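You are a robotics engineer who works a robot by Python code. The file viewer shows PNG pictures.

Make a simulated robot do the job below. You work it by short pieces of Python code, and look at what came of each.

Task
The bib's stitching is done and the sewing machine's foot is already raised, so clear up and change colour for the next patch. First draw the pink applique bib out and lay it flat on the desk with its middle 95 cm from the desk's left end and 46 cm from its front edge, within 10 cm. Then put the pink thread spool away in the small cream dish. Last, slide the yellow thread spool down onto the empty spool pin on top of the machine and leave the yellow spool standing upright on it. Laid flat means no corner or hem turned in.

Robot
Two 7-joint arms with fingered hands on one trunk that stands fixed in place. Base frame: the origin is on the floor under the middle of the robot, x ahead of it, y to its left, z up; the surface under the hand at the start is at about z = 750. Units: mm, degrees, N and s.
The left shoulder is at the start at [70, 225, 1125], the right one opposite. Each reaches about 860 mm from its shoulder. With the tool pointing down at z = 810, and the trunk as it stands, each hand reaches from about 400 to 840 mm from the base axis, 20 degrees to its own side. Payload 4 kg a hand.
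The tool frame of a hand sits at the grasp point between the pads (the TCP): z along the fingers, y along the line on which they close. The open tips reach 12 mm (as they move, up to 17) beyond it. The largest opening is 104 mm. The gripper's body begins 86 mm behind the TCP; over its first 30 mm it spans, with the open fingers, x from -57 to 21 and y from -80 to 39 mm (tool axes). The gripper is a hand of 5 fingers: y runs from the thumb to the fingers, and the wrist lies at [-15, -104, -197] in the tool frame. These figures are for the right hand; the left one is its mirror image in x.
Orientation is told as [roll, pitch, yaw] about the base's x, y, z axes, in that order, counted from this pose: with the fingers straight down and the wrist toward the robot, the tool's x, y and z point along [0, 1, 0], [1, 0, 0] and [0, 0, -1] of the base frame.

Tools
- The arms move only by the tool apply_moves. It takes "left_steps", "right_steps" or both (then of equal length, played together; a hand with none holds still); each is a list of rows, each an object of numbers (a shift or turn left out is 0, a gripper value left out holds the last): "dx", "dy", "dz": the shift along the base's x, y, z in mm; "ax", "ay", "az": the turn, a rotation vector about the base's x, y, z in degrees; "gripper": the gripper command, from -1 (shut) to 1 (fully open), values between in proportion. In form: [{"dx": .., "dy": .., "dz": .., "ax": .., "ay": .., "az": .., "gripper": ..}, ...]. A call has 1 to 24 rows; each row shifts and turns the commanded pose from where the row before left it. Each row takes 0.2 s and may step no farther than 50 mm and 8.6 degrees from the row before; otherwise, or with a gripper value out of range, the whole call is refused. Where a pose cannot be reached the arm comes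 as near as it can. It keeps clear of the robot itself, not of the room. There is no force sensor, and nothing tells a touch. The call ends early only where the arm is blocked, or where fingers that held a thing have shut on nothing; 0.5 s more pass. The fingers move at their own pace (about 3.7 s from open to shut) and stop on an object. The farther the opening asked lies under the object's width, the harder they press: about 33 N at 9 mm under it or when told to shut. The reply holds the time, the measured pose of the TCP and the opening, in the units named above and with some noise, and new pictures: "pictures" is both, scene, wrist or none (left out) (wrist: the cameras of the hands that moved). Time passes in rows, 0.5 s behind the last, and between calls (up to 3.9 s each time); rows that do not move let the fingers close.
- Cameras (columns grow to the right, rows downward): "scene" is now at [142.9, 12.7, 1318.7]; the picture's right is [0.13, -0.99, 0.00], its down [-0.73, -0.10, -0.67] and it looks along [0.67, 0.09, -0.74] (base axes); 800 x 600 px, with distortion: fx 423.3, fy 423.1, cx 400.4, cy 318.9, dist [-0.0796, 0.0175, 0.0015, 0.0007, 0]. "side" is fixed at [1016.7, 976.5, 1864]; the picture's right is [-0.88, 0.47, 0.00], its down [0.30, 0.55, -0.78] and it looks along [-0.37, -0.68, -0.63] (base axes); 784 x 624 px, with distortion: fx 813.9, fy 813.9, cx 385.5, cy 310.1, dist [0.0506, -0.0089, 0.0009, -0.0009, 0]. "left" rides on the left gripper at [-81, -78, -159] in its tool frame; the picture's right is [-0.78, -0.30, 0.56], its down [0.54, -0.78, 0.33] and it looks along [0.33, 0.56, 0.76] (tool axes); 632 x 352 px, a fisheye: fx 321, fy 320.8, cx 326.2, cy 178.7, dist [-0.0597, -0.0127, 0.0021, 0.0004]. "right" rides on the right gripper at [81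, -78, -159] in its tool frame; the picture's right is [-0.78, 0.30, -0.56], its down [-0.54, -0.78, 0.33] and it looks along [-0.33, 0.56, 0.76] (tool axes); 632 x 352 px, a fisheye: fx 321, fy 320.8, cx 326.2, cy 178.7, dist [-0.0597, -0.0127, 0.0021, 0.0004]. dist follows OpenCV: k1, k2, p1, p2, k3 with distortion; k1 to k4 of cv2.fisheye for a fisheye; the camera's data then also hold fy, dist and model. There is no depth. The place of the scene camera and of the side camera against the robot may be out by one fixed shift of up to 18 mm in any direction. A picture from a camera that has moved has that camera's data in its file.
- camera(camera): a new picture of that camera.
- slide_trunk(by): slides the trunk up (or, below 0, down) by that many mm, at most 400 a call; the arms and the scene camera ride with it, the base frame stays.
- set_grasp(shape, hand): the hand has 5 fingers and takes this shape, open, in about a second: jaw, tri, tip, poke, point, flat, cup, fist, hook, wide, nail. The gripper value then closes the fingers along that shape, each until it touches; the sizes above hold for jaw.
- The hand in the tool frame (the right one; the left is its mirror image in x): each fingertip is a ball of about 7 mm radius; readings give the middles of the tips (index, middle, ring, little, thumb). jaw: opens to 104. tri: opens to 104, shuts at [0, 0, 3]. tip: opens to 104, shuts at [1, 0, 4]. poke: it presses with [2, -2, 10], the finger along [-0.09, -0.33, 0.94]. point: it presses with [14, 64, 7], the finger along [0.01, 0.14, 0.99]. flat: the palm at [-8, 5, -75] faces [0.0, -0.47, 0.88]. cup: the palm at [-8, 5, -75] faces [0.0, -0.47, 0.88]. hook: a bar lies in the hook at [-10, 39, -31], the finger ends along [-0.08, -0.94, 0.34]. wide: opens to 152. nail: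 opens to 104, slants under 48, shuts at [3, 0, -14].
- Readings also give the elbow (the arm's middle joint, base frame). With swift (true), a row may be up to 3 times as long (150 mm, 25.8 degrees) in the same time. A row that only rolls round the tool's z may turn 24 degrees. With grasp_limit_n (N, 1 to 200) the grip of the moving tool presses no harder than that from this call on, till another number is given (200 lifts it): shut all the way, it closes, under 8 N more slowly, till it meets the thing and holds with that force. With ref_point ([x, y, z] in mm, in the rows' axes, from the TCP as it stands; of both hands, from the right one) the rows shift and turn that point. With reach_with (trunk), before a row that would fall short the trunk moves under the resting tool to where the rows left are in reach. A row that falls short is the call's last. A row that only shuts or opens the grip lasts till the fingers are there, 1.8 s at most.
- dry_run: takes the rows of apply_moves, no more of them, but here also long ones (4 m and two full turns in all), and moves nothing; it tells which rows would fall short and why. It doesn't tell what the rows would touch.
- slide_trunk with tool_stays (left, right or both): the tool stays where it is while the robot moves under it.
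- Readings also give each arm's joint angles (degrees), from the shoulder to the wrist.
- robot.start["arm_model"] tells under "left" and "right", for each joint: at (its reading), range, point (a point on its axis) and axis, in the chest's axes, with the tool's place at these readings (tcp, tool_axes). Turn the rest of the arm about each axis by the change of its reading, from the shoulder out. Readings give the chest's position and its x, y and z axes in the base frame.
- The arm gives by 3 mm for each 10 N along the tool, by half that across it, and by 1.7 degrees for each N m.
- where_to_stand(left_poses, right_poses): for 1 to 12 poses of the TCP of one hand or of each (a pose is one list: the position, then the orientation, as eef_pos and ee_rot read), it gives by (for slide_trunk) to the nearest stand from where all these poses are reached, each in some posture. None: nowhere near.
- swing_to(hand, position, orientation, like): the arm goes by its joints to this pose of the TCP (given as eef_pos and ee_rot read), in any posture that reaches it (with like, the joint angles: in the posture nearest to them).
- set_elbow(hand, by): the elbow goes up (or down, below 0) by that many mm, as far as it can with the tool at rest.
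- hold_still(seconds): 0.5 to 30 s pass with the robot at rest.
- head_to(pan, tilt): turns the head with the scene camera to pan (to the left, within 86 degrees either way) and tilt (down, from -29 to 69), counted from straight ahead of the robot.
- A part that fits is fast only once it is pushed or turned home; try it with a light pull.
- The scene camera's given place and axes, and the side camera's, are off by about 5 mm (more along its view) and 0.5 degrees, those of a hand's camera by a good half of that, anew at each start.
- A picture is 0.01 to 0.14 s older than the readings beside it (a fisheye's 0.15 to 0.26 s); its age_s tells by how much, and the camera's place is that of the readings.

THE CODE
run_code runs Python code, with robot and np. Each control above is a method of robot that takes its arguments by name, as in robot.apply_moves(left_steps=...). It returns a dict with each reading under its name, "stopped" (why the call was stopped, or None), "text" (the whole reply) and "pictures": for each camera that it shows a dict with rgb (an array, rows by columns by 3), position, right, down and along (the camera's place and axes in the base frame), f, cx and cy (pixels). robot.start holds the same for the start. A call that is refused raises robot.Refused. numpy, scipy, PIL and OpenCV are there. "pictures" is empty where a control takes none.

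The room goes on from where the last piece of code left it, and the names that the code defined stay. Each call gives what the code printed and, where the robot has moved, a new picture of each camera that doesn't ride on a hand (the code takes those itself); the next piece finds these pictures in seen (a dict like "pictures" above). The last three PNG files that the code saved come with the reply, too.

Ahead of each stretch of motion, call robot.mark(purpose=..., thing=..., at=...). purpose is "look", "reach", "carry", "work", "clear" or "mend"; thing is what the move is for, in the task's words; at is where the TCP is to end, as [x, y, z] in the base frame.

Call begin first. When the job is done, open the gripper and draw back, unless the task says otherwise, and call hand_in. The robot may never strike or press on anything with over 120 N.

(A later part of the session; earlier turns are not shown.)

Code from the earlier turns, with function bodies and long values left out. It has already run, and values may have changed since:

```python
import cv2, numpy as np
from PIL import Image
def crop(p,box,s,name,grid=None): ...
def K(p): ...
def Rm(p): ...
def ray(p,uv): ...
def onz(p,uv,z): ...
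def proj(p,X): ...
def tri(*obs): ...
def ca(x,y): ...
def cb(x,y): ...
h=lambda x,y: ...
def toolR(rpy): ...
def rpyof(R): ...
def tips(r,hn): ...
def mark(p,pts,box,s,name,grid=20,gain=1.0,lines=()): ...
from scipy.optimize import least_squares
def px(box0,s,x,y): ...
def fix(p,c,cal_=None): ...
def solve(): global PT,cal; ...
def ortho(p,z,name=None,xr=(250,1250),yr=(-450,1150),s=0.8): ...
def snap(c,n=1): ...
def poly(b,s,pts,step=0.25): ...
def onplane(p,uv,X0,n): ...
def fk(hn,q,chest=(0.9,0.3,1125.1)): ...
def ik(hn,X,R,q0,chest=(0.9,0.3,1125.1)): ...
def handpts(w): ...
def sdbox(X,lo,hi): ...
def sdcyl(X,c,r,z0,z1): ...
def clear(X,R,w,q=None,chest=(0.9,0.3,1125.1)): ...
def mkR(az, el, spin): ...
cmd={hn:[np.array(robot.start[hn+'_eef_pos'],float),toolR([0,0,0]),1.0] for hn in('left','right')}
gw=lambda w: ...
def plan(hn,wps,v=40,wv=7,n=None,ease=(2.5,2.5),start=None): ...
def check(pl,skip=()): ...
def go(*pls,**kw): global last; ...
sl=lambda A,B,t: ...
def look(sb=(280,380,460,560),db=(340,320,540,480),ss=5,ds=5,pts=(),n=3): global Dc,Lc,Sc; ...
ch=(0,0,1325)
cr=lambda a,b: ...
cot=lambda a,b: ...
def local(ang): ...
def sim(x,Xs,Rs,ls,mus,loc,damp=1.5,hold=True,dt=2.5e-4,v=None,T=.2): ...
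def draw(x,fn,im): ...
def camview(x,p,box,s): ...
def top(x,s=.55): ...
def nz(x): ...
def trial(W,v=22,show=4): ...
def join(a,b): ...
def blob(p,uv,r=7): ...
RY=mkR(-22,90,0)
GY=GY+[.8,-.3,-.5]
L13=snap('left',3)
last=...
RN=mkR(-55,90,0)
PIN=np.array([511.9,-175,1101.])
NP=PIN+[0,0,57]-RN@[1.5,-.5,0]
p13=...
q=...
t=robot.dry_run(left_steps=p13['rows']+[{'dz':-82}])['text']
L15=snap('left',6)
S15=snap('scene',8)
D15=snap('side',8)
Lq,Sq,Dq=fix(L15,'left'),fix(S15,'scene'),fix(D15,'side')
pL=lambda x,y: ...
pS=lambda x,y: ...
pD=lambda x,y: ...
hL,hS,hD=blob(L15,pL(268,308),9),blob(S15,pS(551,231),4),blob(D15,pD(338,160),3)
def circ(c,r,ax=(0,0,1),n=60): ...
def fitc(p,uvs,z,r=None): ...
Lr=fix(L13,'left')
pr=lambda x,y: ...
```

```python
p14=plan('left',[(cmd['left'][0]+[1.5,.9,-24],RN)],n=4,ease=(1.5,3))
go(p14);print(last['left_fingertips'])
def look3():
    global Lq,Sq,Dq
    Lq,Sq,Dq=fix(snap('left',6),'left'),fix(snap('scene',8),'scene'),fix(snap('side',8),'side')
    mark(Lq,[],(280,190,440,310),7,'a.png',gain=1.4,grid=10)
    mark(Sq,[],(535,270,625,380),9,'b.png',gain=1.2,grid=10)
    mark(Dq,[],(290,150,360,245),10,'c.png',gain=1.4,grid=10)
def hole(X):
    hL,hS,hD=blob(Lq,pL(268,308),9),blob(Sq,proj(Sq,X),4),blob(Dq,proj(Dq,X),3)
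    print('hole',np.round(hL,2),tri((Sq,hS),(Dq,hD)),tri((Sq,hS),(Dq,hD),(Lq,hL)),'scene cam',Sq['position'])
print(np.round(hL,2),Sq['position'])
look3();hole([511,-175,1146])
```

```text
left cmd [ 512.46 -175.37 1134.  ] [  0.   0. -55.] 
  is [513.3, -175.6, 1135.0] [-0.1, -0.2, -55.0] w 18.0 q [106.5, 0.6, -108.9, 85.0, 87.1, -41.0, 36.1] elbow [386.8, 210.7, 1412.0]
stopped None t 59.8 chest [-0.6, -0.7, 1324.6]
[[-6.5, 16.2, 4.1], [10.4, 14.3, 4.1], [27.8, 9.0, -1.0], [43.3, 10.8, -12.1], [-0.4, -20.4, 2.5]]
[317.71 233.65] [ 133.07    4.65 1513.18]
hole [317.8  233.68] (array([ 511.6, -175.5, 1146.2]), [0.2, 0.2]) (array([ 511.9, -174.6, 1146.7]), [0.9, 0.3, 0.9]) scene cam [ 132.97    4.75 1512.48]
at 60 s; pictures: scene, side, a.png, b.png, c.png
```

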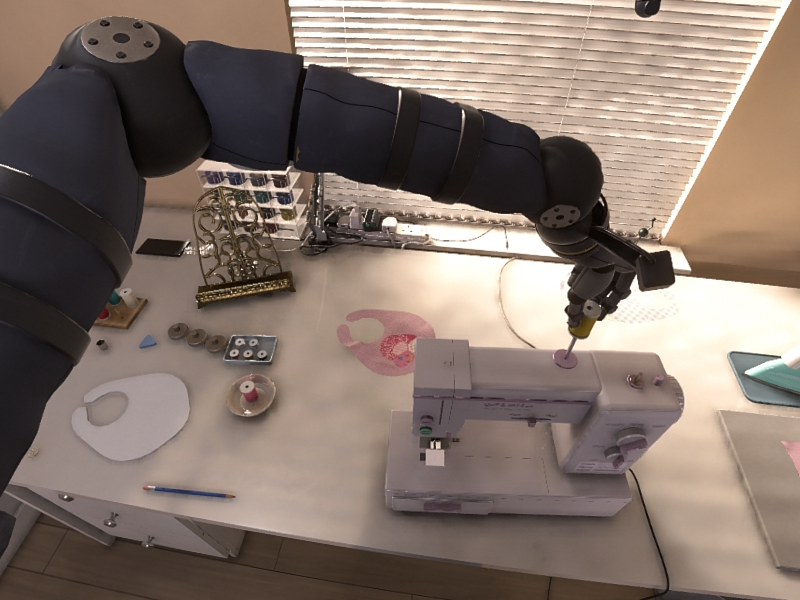

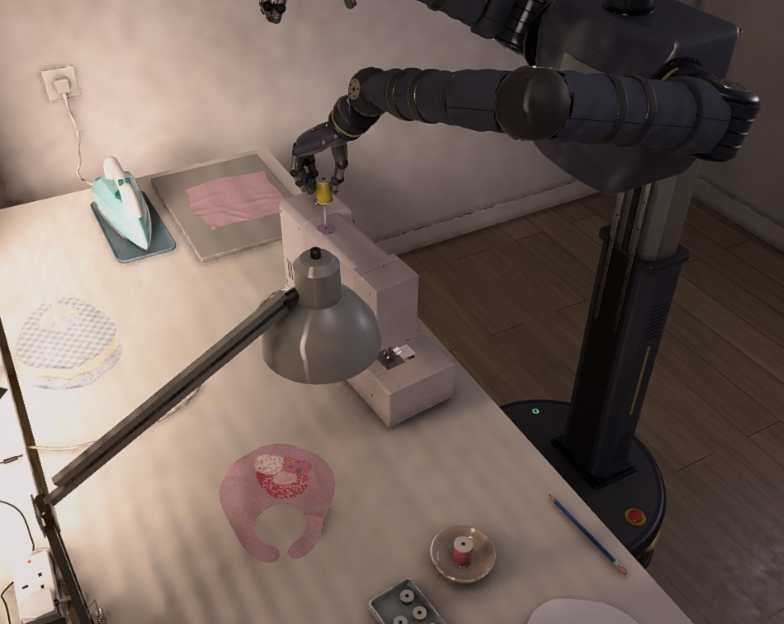

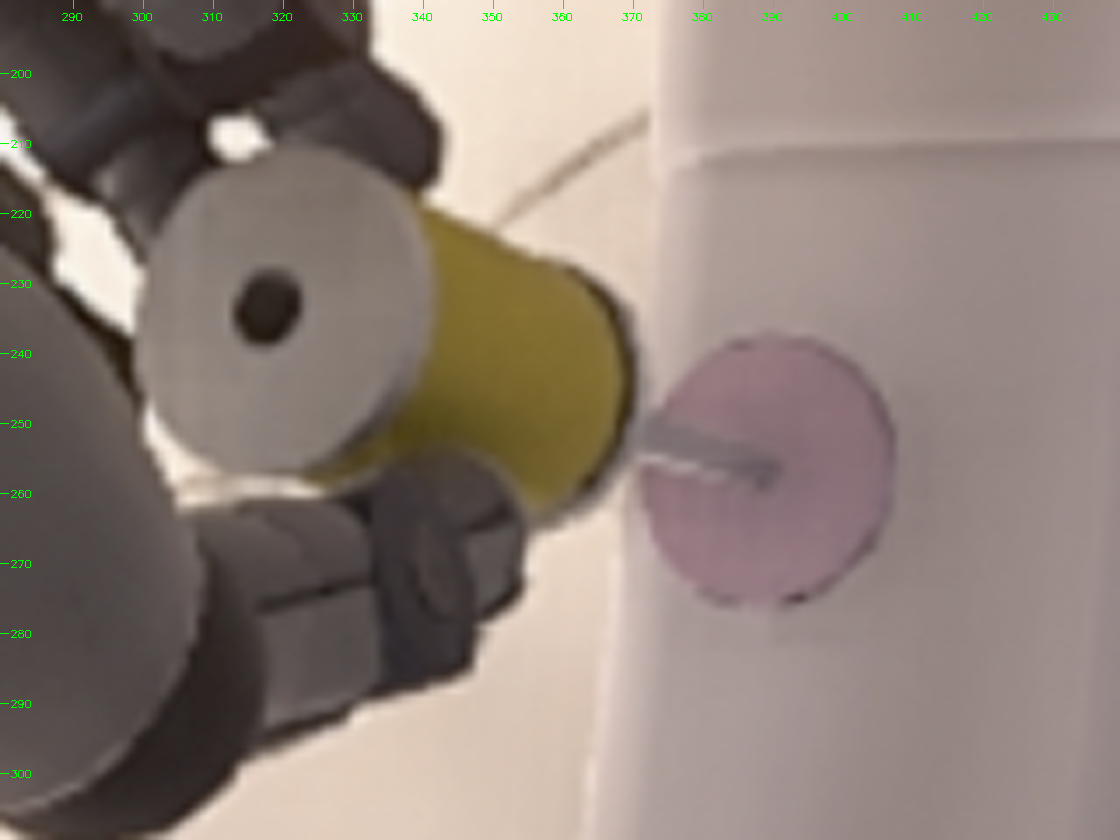

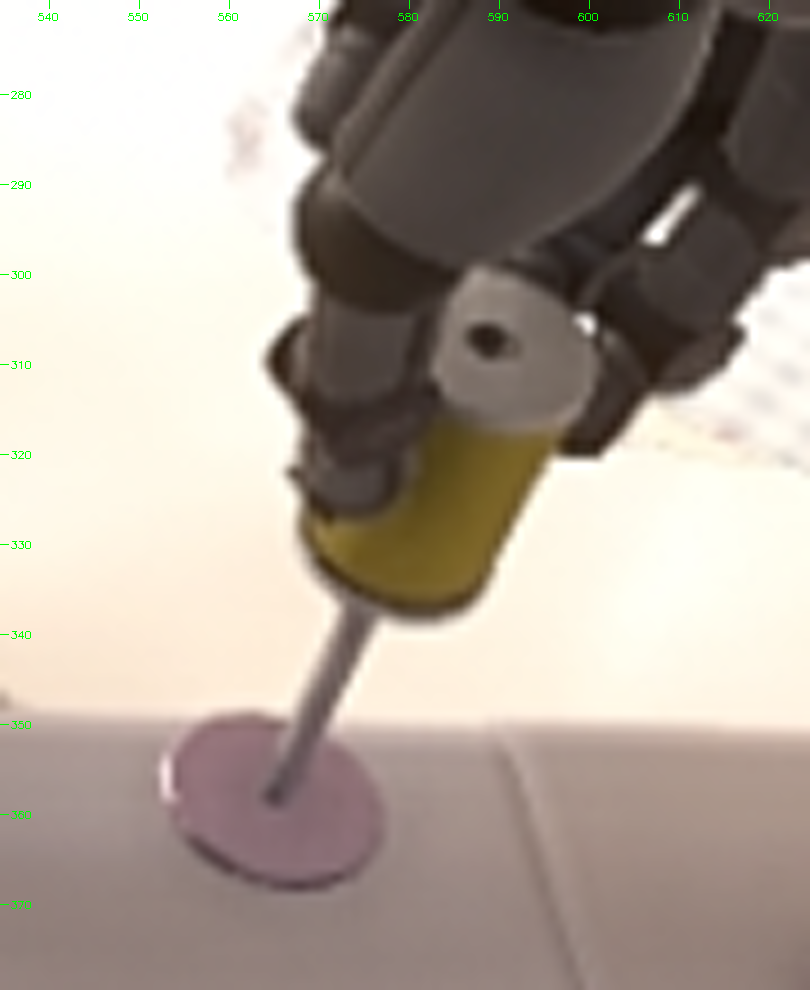

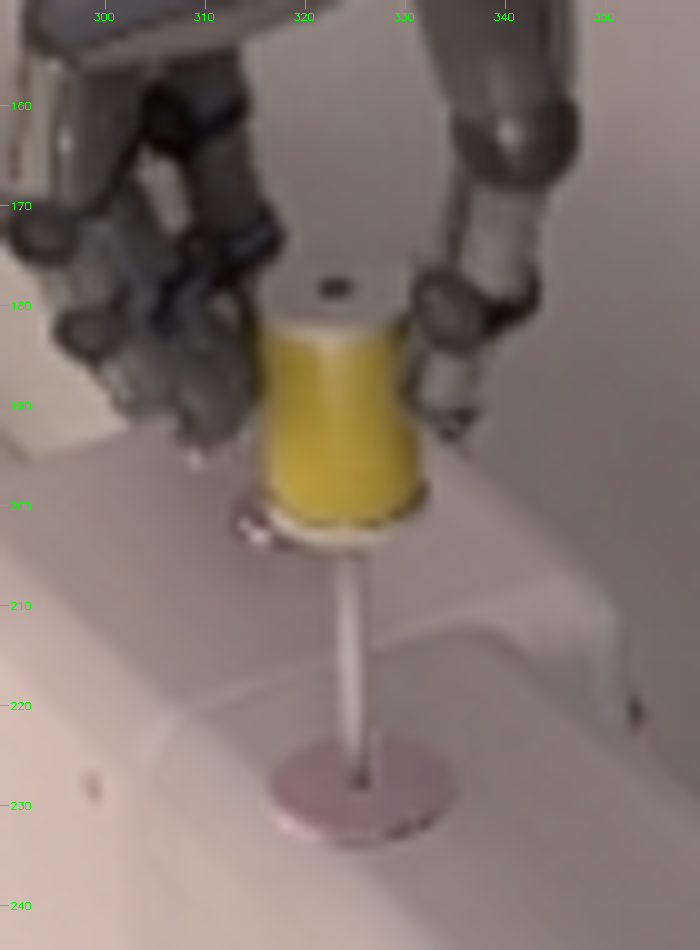

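```python
dL=fitc(Lq,[pL(*u) for u in[(640,470),(655,415),(700,360),(770,333),(825,345),(870,385),(895,455),(880,535),(840,582),(790,603),(730,605),(680,578),(650,530)]],1045)[0]
bL=fitc(Lq,[pL(*u) for u in[(570,259),(610,285),(638,330),(647,385),(636,440),(605,490),(570,516),(535,528)]],1104.5,14.5)[0]
print(dL,bL,dL[:2]-bL[:2])
if np.linalg.norm(dL[:2]-bL[:2])<1.3:
    p15=plan('left',[(cmd['left'][0]+[-.15,.3,-3],RN),(cmd['left'][0]+[-.15,.3,-11],RN)],n=4,ease=(1,1))
    robot.mark(purpose='work',thing='yellow thread spool',at=[512.3,-175.1,1075])
    go(p15);print(last['left_fingertips'])
    look3();hole([511.6,-175,1135])
```

```text
[ 511.82 -173.72   16.81] [ 513.54 -173.95   14.  ] [-1.72  0.23]
at 60 s; pictures: none, as the robot has not moved
```

```python
c0=cmd['left'][0].copy()
p15=plan('left',[(c0+[-.75,.3,-2],RN),(c0+[-.75,.3,-11],RN)],n=4,ease=(1.5,1))
robot.mark(purpose='work',thing='yellow thread spool',at=[511.7,-175.1,1075])
go(p15);print(last['left_fingertips'])
look3();hole([511.2,-175.2,1135])
```

```text
left cmd [ 511.71 -175.07 1123.  ] [  0.   0. -55.] 
  is [510.5, -174.5, 1128.9] [-0.1, -0.6, -55.0] w 18.6 q [106.0, 0.7, -109.2, 85.5, 85.7, -40.3, 37.2] elbow [391.6, 209.8, 1407.6]
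stopped None t 60.9 chest [-0.9, 0.3, 1324.8]
[[-6.5, 16.2, 4.1], [10.7, 13.4, 3.4], [27.8, 9.0, -1.0], [43.3, 10.8, -12.1], [-0.4, -20.4, 2.5]]
hole [317.91 233.57] (array([ 518.2, -180.7, 1132.8]), [0.2, 0.2]) (array([ 517.6, -178.8, 1133.1]), [1.4, 1.6, 2.6]) scene cam [ 131.07    5.45 1512.78]
at 61 s; pictures: scene, side, a.png, b.png, c.png
```

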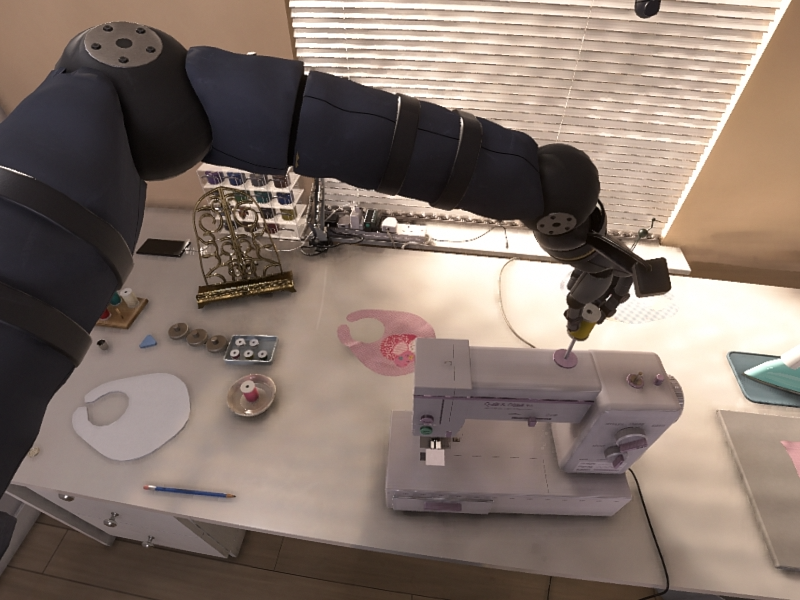

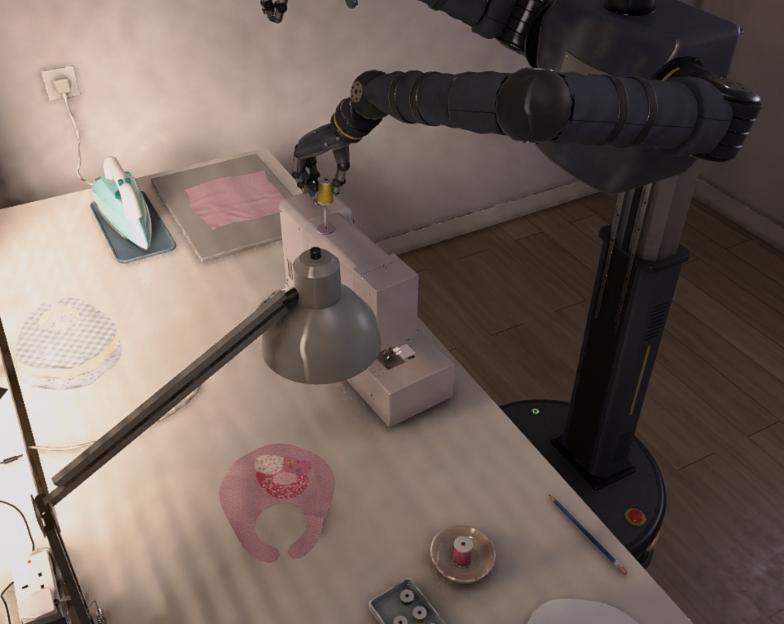

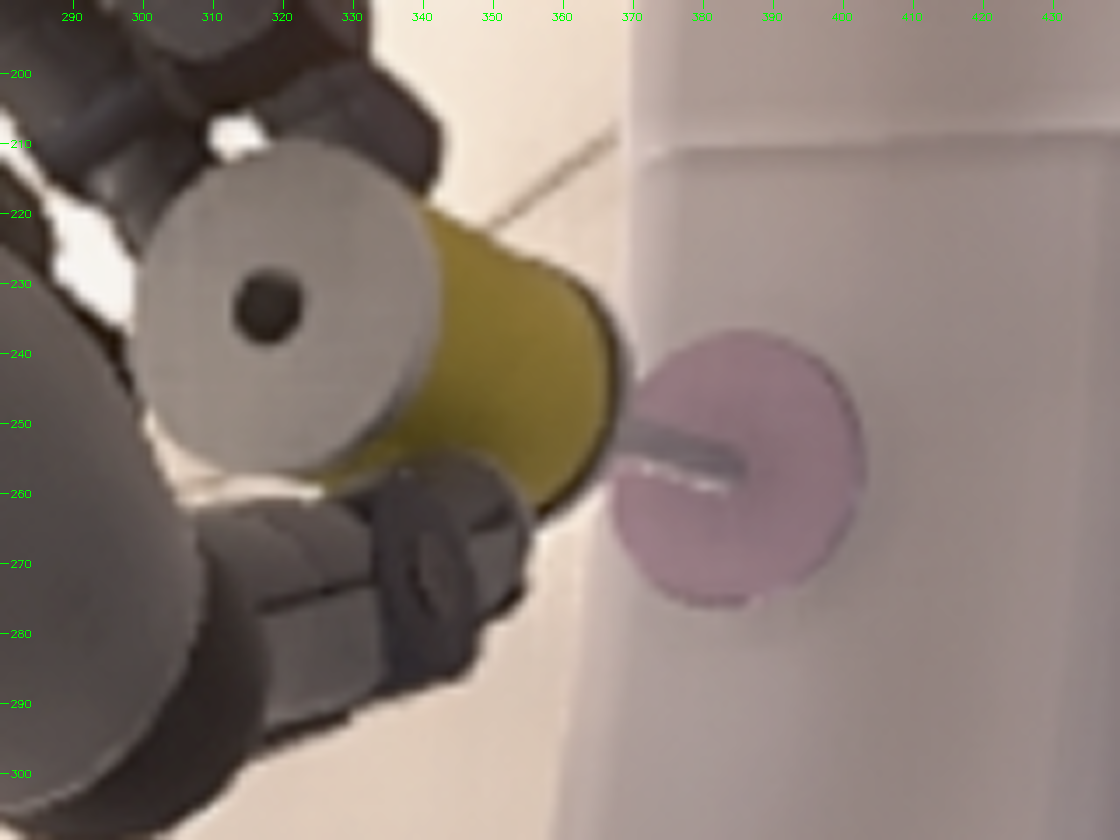

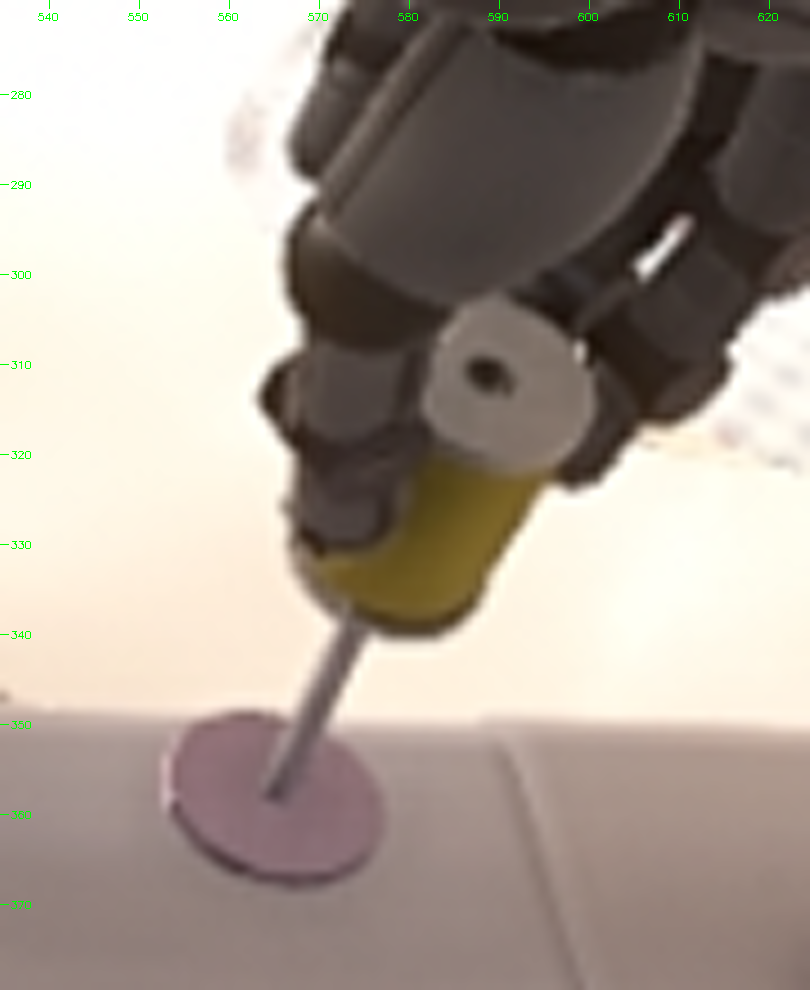

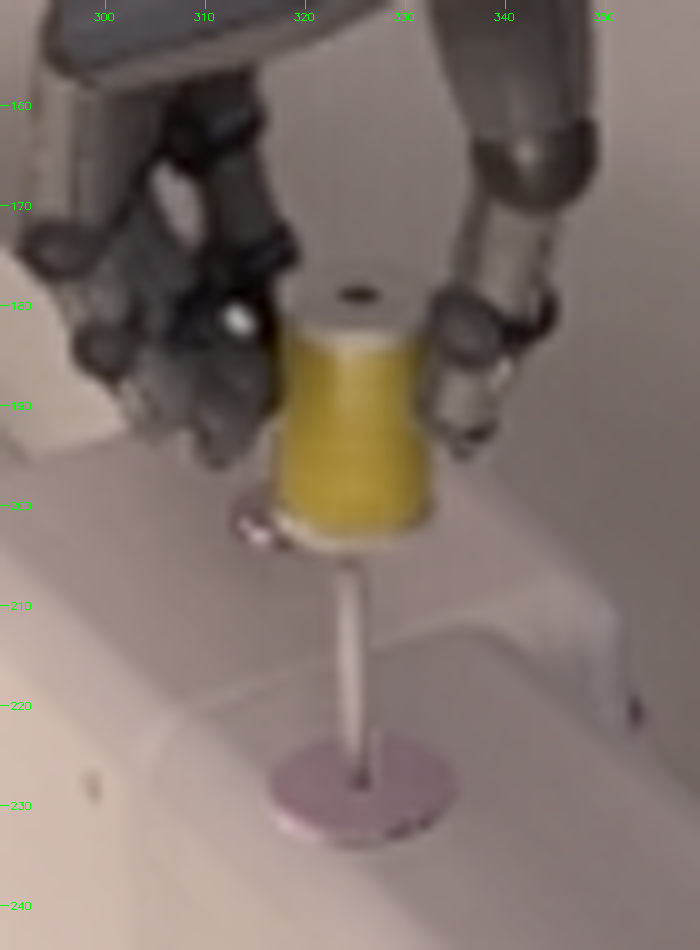

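```python
from scipy.ndimage import map_coordinates, gaussian_filter1d
L17,S17,D17=Lq,Sq,Dq
hL,hS,hD=blob(Lq,pL(268,308),9),blob(Sq,pS(487,374),4),blob(Dq,pD(357,294),3)
print('hole',tri((Sq,hS),(Dq,hD)),tri((Sq,hS),(Dq,hD),(Lq,hL)))
print('pin base',tri((Sq,pS(273,795)),(Dq,pD(360,784))),tri((Sq,pS(273,795)),(Dq,pD(360,784)),(Lq,pL(733,473))))
def chan(p,kind):
    a=p['rgb'].astype(float)
    if kind=='yel': return ((a[...,0]+a[...,1])/2-a[...,2])
    if kind=='lum': return a@[.3,.59,.11]
def edges(p,img,Xs,c,sign,w=2.5):
    uv=proj(p,Xs);tg=np.gradient(uv,axis=0);n=np.c_[tg[:,1],-tg[:,0]];n/=np.linalg.norm(n,axis=1)[:,None]
    n*=np.sign(((uv-proj(p,c))*n).sum(1))[:,None];t=np.arange(-w-1,w+1.01,.1);out=[]
    for a,b in zip(uv,n):
        s=map_coordinates(img,[a[1]+t*b[1],a[0]+t*b[0]],order=3);g=gaussian_filter1d(s,5,order=1)*sign;g[abs(t)>w]=-1e9
        out.append(a+t[g.argmax()]*b)
    return np.array(out)
def arc(p,c,r,a0,a1,ax=(0,0,1),n=30):
    ax=np.array(ax,float);ax/=np.linalg.norm(ax);a=p['position']-c;a=a-ax*(a@ax);a/=np.linalg.norm(a);b=np.cross(ax,a);t=np.radians(np.linspace(a0,a1,n))
    return np.array(c)+r*(np.outer(np.cos(t),a)+np.outer(np.sin(t),b))
def rect(p,c,s=12,w=22,z0=1030,z1=1165):
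    # view on the vertical plane through c that faces the camera
    a=p['position']-c;a[2]=0;a/=np.linalg.norm(a);b=np.cross([0,0,1],a)
    U,Z=np.meshgrid(np.arange(-w,w,1/s),np.arange(z1,z0,-1/(s*.6)));X=np.array([c[0],c[1],0])+U[...,None]*b+Z[...,None]*np.array([0,0,1.])
    uv=proj(p,X.reshape(-1,3)).reshape(*U.shape,2).astype(np.float32)
    im=cv2.remap(p['rgb'],uv[...,0],uv[...,1],cv2.INTER_CUBIC);im=(255*(im/255.)**.7).astype(np.uint8)
    for u in(-14.3,0,14.3): im[::4,int(round((u+w)*s))]=(0,255,0)
    print('right is',b);return im
c=np.array([511.7,-174.8,1100.])
Image.fromarray(np.hstack([rect(p,c) for p in(Lq,Sq,Dq)])).save('a.png')
Image.fromarray(np.hstack([rect(p,c,z1=1190) for p in(fix(L15,'left'),fix(S15,'scene'),fix(D15,'side'))])).save('b.png')
```

```text
hole (array([ 507.1, -175.3, 1143.7]), [0.2, 0.2]) (array([ 507.2, -175.1, 1143.9]), [0.4, 0.1, 0.3])
pin base (array([ 511.9, -175.5, 1043.9]), [0.5, 0.5]) (array([ 511.7, -175.1, 1044. ]), [0.4, 0.8, 0.6])
right is [-0.15 -0.99  0.  ]
right is [-0.43 -0.9   0.  ]
right is [-0.92  0.4   0.  ]
right is [-0.15 -0.99  0.  ]
right is [-0.43 -0.9   0.  ]
right is [-0.92  0.4   0.  ]
at 61 s; pictures: a.png, b.png
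```

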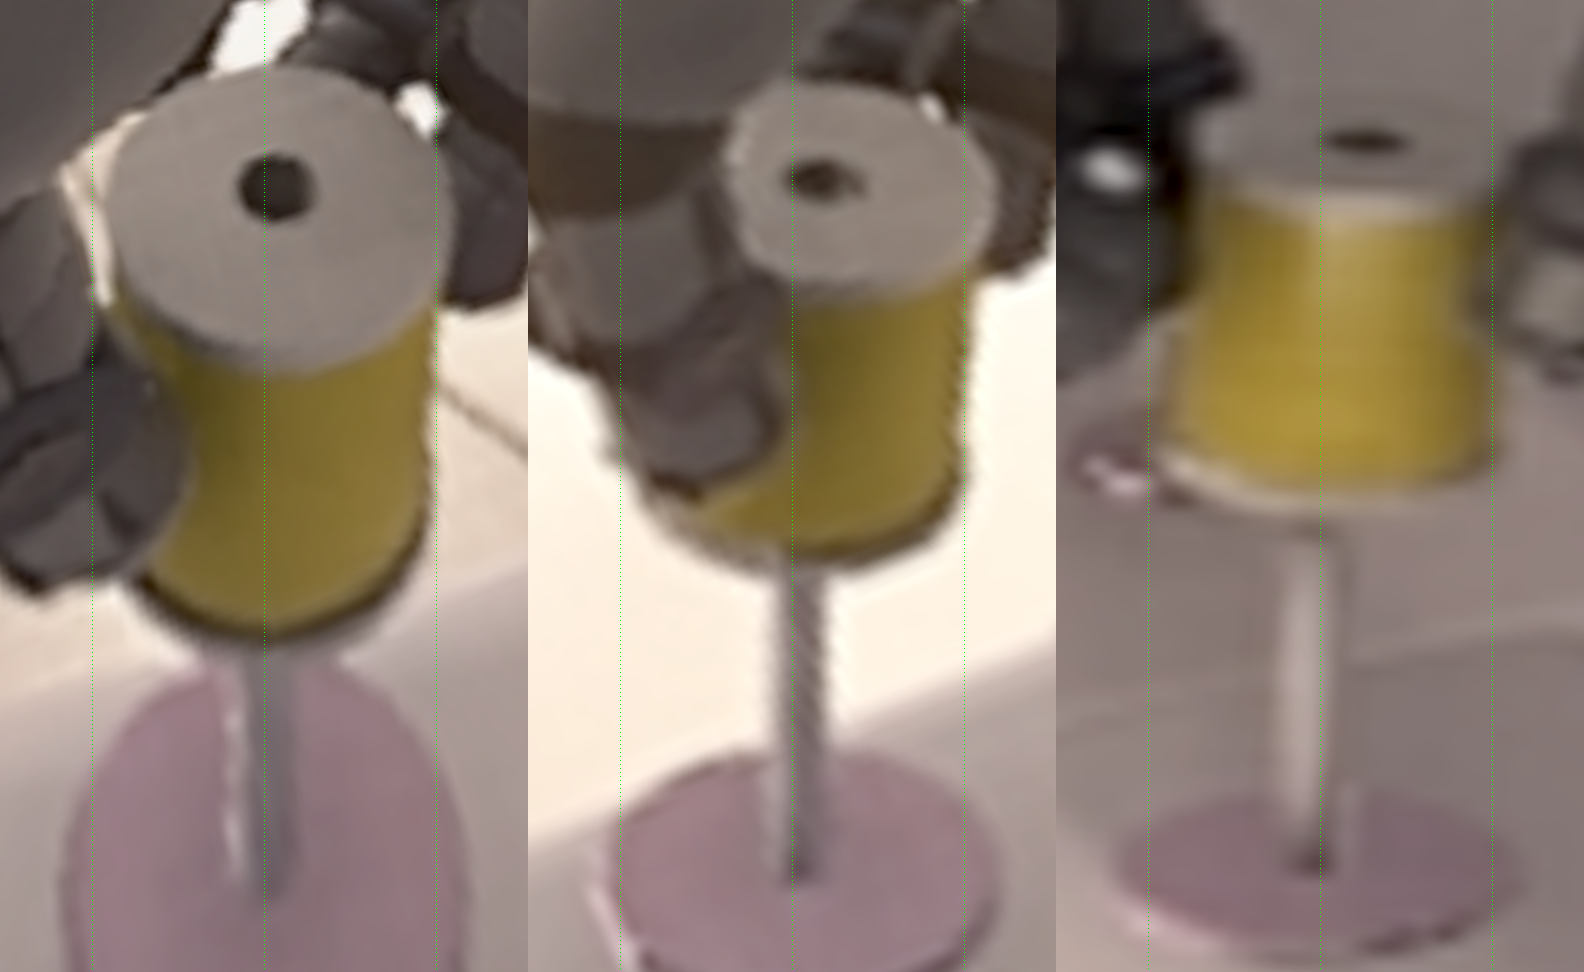

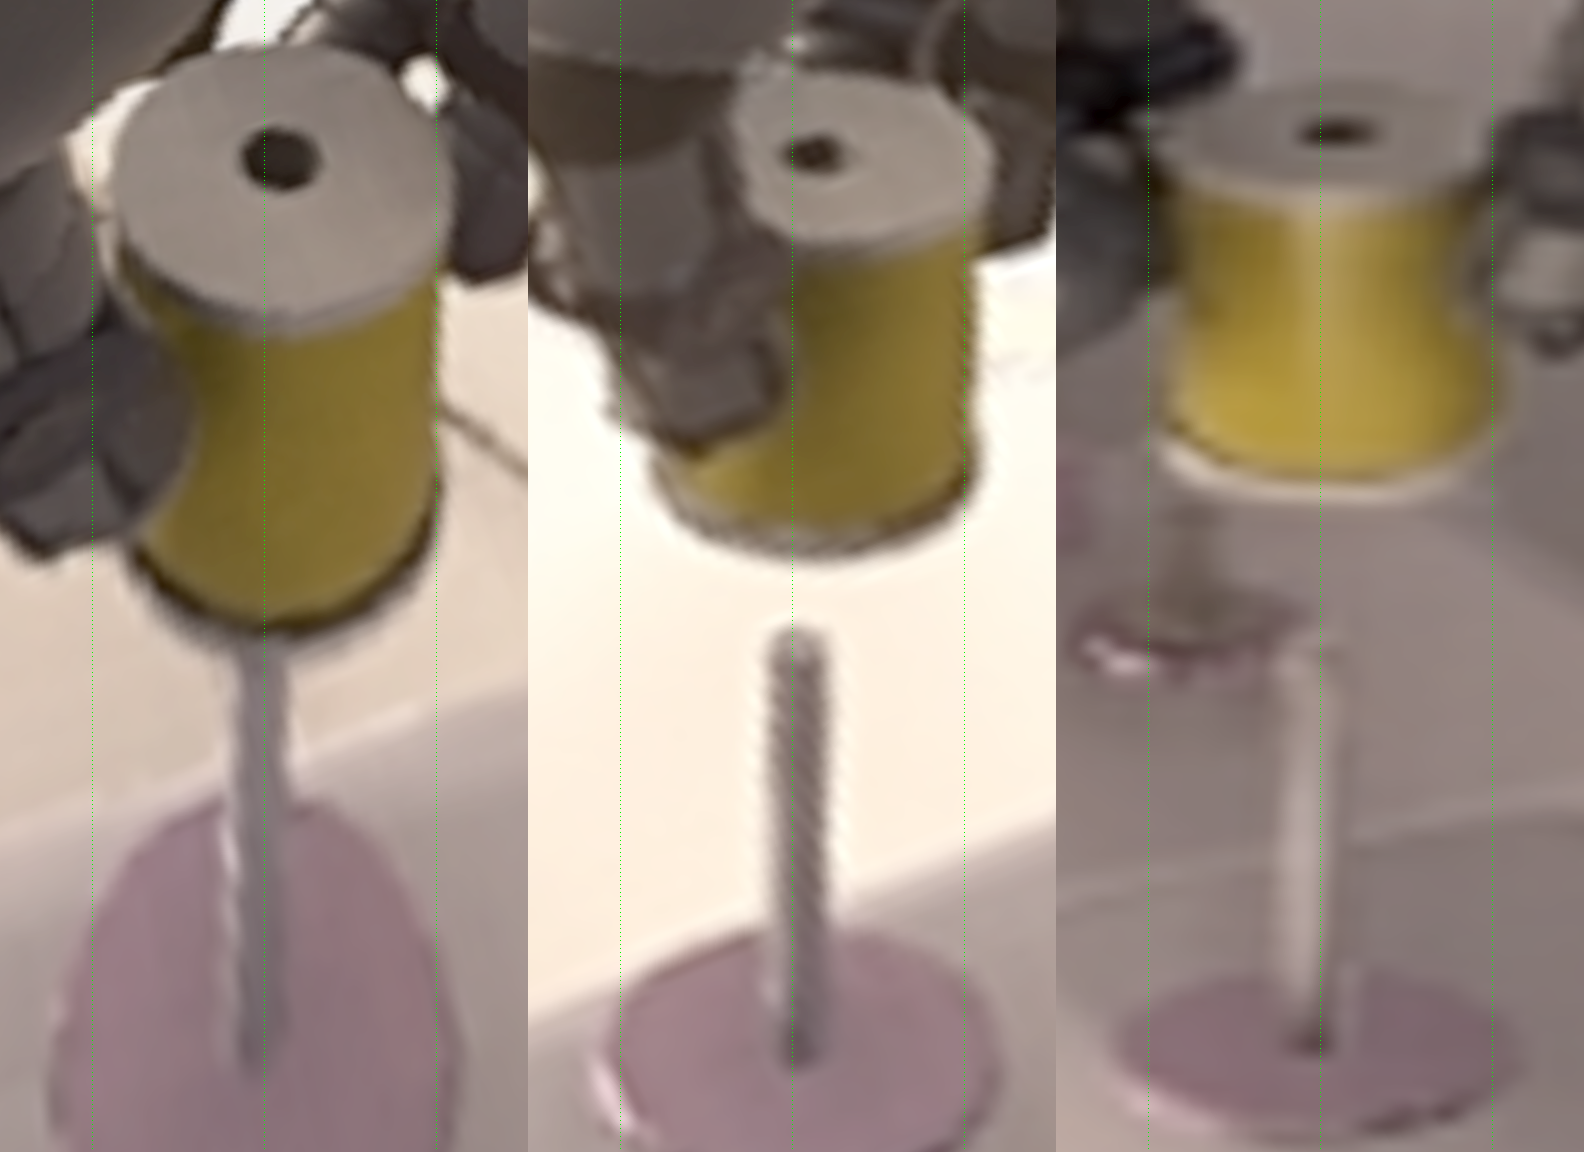

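```python
c0=cmd['left'][0].copy()
p16=plan('left',[(c0+[1.3,-.3,3.2],RN)],n=3,ease=(1,1))
robot.mark(purpose='mend',thing='yellow thread spool',at=(c0+[1.3,-.3,3.2]).tolist())
go(p16);print(last['left_fingertips'])
def darkest(p,uv,r=3):
    g=cv2.GaussianBlur(chan(p,'lum'),(0,0),.8);u,v=np.round(uv).astype(int);a=g[v-r:v+r+1,u-r:u+r+1];j,i=np.unravel_index(a.argmin(),a.shape);return (u-r+i,v-r+j)
def meas(X,z1=1165):
    global Lq,Sq,Dq
    Lq,Sq,Dq=fix(snap('left',6),'left'),fix(snap('scene',8),'scene'),fix(snap('side',8),'side')
    hL,hS,hD=blob(Lq,pL(268,308),9),blob(Sq,darkest(Sq,proj(Sq,X)),4),blob(Dq,darkest(Dq,proj(Dq,X)),3)
    print('hole',np.round(hL,2),tri((Sq,hS),(Dq,hD)),tri((Sq,hS),(Dq,hD),(Lq,hL)),'scene cam',Sq['position'])
    Image.fromarray(np.hstack([rect(p,c,z1=z1) for p in(Lq,Sq,Dq)])).save('a.png')
meas([509.5,-175.3,1143])
```

```text
left cmd [ 513.01 -175.37 1126.2 ] [  0.   0. -55.] 
  is [512.7, -175.4, 1130.6] [-0.1, -0.3, -55.1] w 18.4 q [105.9, 0.7, -109.0, 85.0, 86.3, -40.7, 36.4] elbow [391.6, 209.8, 1407.6]
stopped None t 61.8 chest [-0.5, 0.2, 1324.7]
[[-6.3, 16.0, 4.7], [10.7, 14.1, 3.7], [27.8, 9.0, -1.0], [43.3, 10.8, -12.1], [-0.4, -20.4, 2.5]]
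hole [316.67 234.21] (array([ 510.7, -174.8, 1144. ]), [0.3, 0.3]) (array([ 510.7, -174.5, 1144.1]), [0.3, 0.6, 0.4]) scene cam [ 131.47    5.35 1512.58]
right is [-0.16 -0.99  0.  ]
right is [-0.43 -0.9   0.  ]
right is [-0.92  0.4   0.  ]
at 62 s; pictures: scene, side, a.png
```

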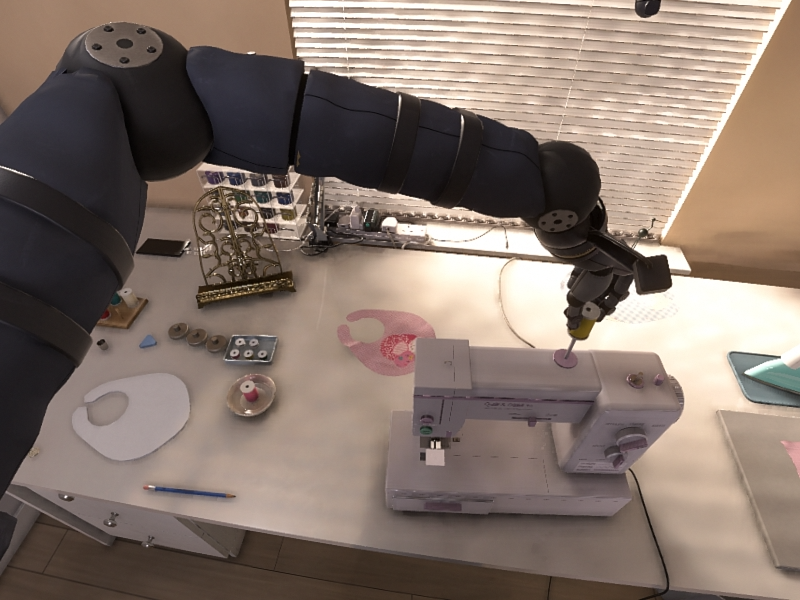

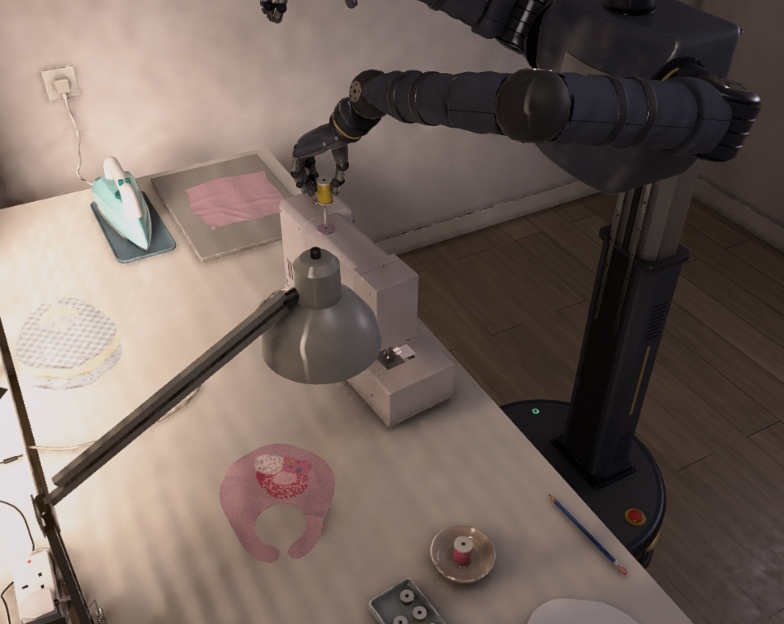

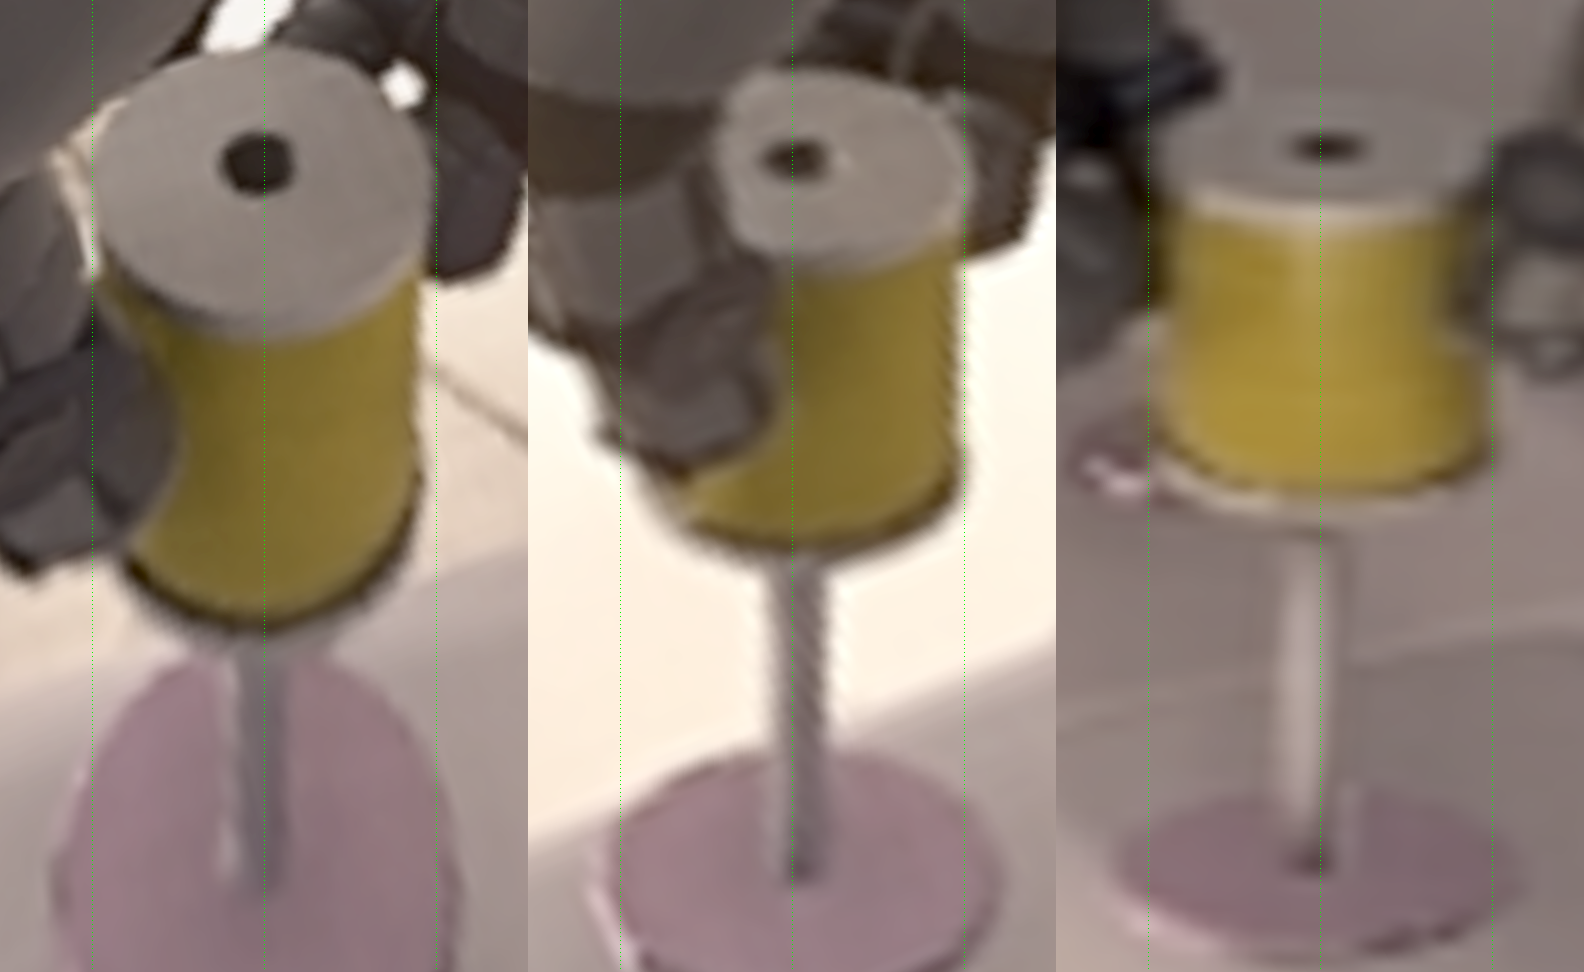

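```python
c0=cmd['left'][0].copy()
p17=plan('left',[(c0+[.9,-.7,2.0],RN)],n=2,ease=(1,1))
go(p17);print(last['left_fingertips'])
meas([511.5,-175.3,1143])
```

```text
left cmd [ 513.91 -176.07 1128.2 ] [  0.   0. -55.] 
  is [513.2, -175.3, 1130.9] [0.0, -0.2, -55.1] w 18.3 q [105.9, 0.6, -108.9, 84.8, 86.5, -40.8, 36.2] elbow [391.6, 209.8, 1407.6]
stopped None t 62.6 chest [-0.4, 0.3, 1324.7]
[[-6.3, 16.0, 4.7], [10.7, 14.1, 3.7], [27.8, 9.0, -1.0], [43.3, 10.8, -12.1], [0.0, -20.4, 3.3]]
hole [316.2  234.38] (array([ 511.3, -174.5, 1144.3]), [0.3, 0.3]) (array([ 511.4, -174.1, 1144.5]), [0.5, 0.3, 0.4]) scene cam [ 131.67    5.35 1512.58]
right is [-0.16 -0.99  0.  ]
right is [-0.43 -0.9   0.  ]
right is [-0.92  0.4   0.  ]
at 63 s; pictures: scene, side, a.png
```

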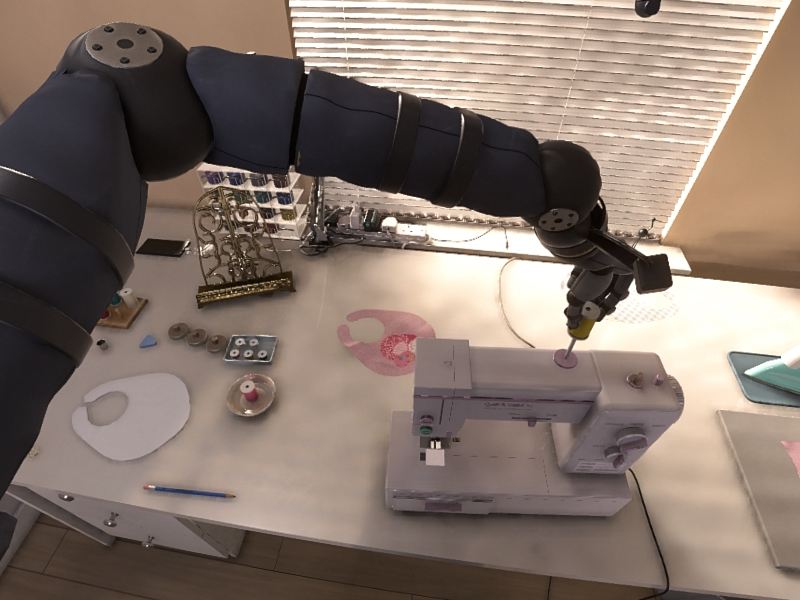

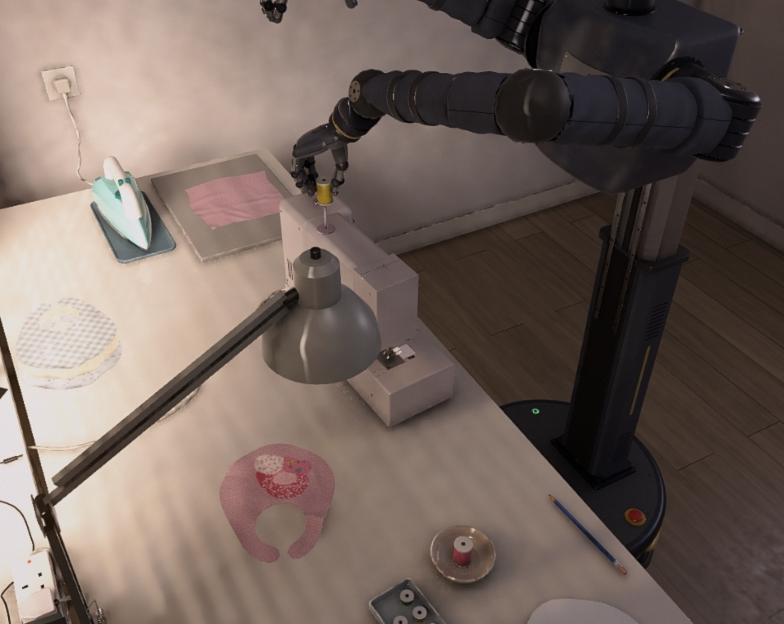

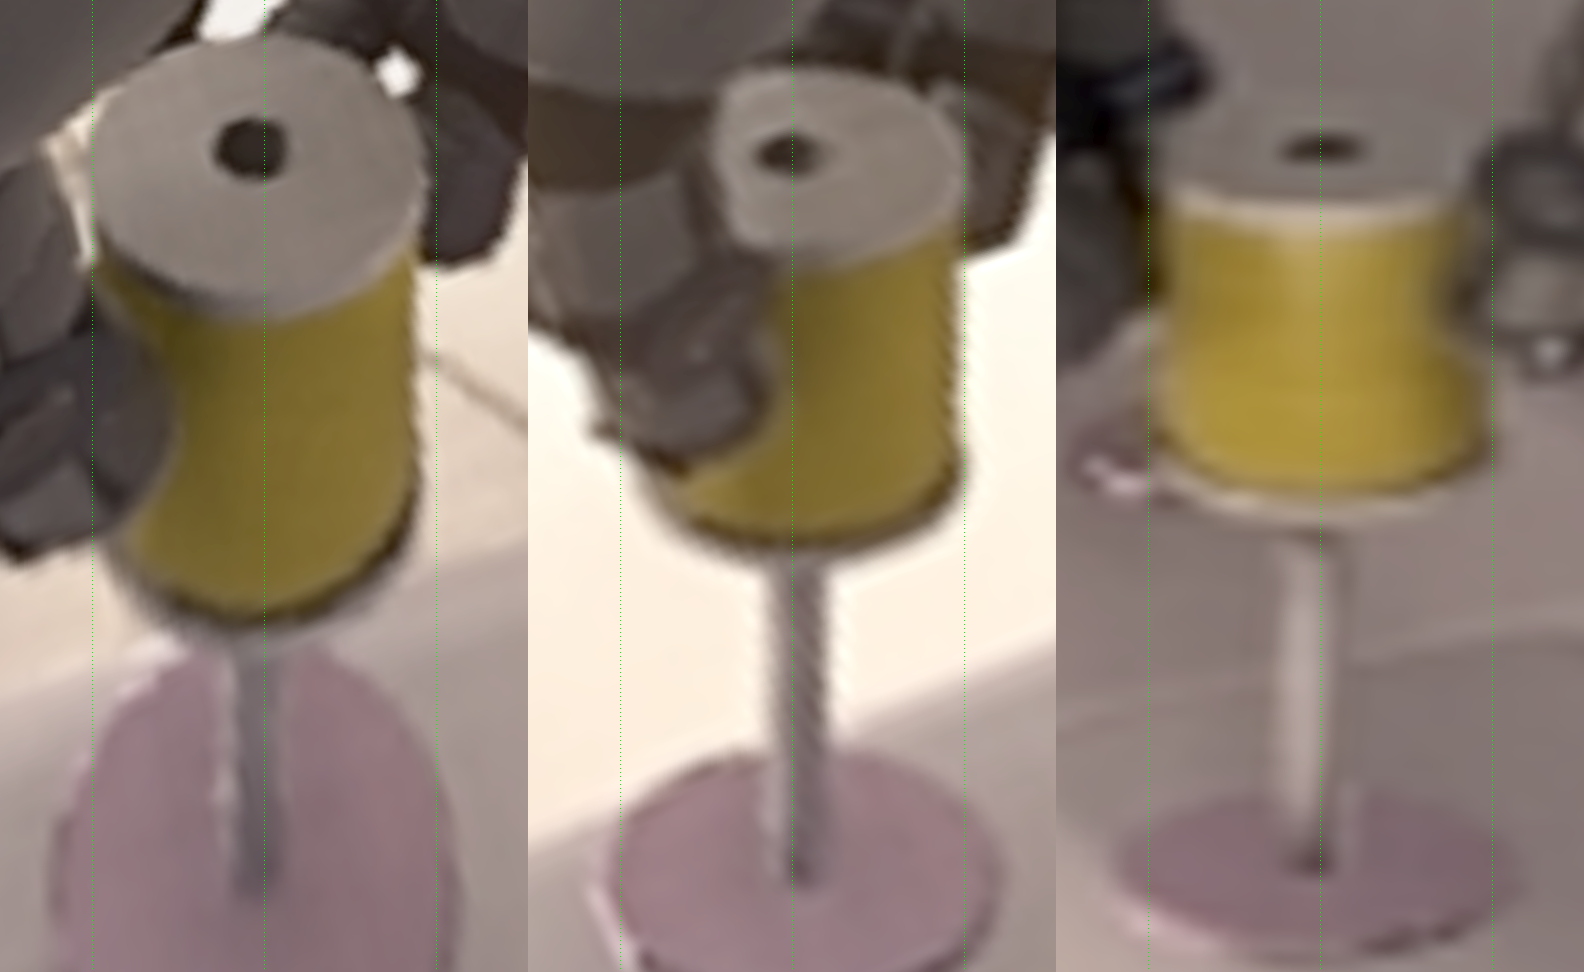

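```python
c0=cmd['left'][0].copy()
p18=plan('left',[(c0+[1.7,-.9,.6],RN)],n=3,ease=(1,1))
go(p18);print(last['left_fingertips'])
meas([512.5,-175.3,1143])
```

```text
left cmd [ 515.61 -176.97 1128.8 ] [  0.   0. -55.] 
  is [514.3, -176.2, 1128.9] [-0.1, 0.0, -55.1] w 18.0 q [105.6, 0.4, -108.9, 84.2, 86.8, -41.0, 35.6] elbow [388.9, 209.2, 1407.3]
stopped None t 63.5 chest [-1.2, -1.0, 1325.1]
[[-6.3, 16.0, 4.7], [11.5, 15.1, 4.6], [27.8, 9.0, -1.0], [43.3, 10.8, -12.1], [1.5, -19.1, 3.0]]
hole [315.8  234.91] (array([ 514.7, -174.3, 1141.6]), [0.3, 0.3]) (array([ 514.8, -174.5, 1141.6]), [0.5, 0.2, 0.3]) scene cam [ 132.17    5.05 1512.48]
right is [-0.15 -0.99  0.  ]
right is [-0.43 -0.9   0.  ]
right is [-0.92  0.4   0.  ]
at 64 s; pictures: scene, side, a.png
```

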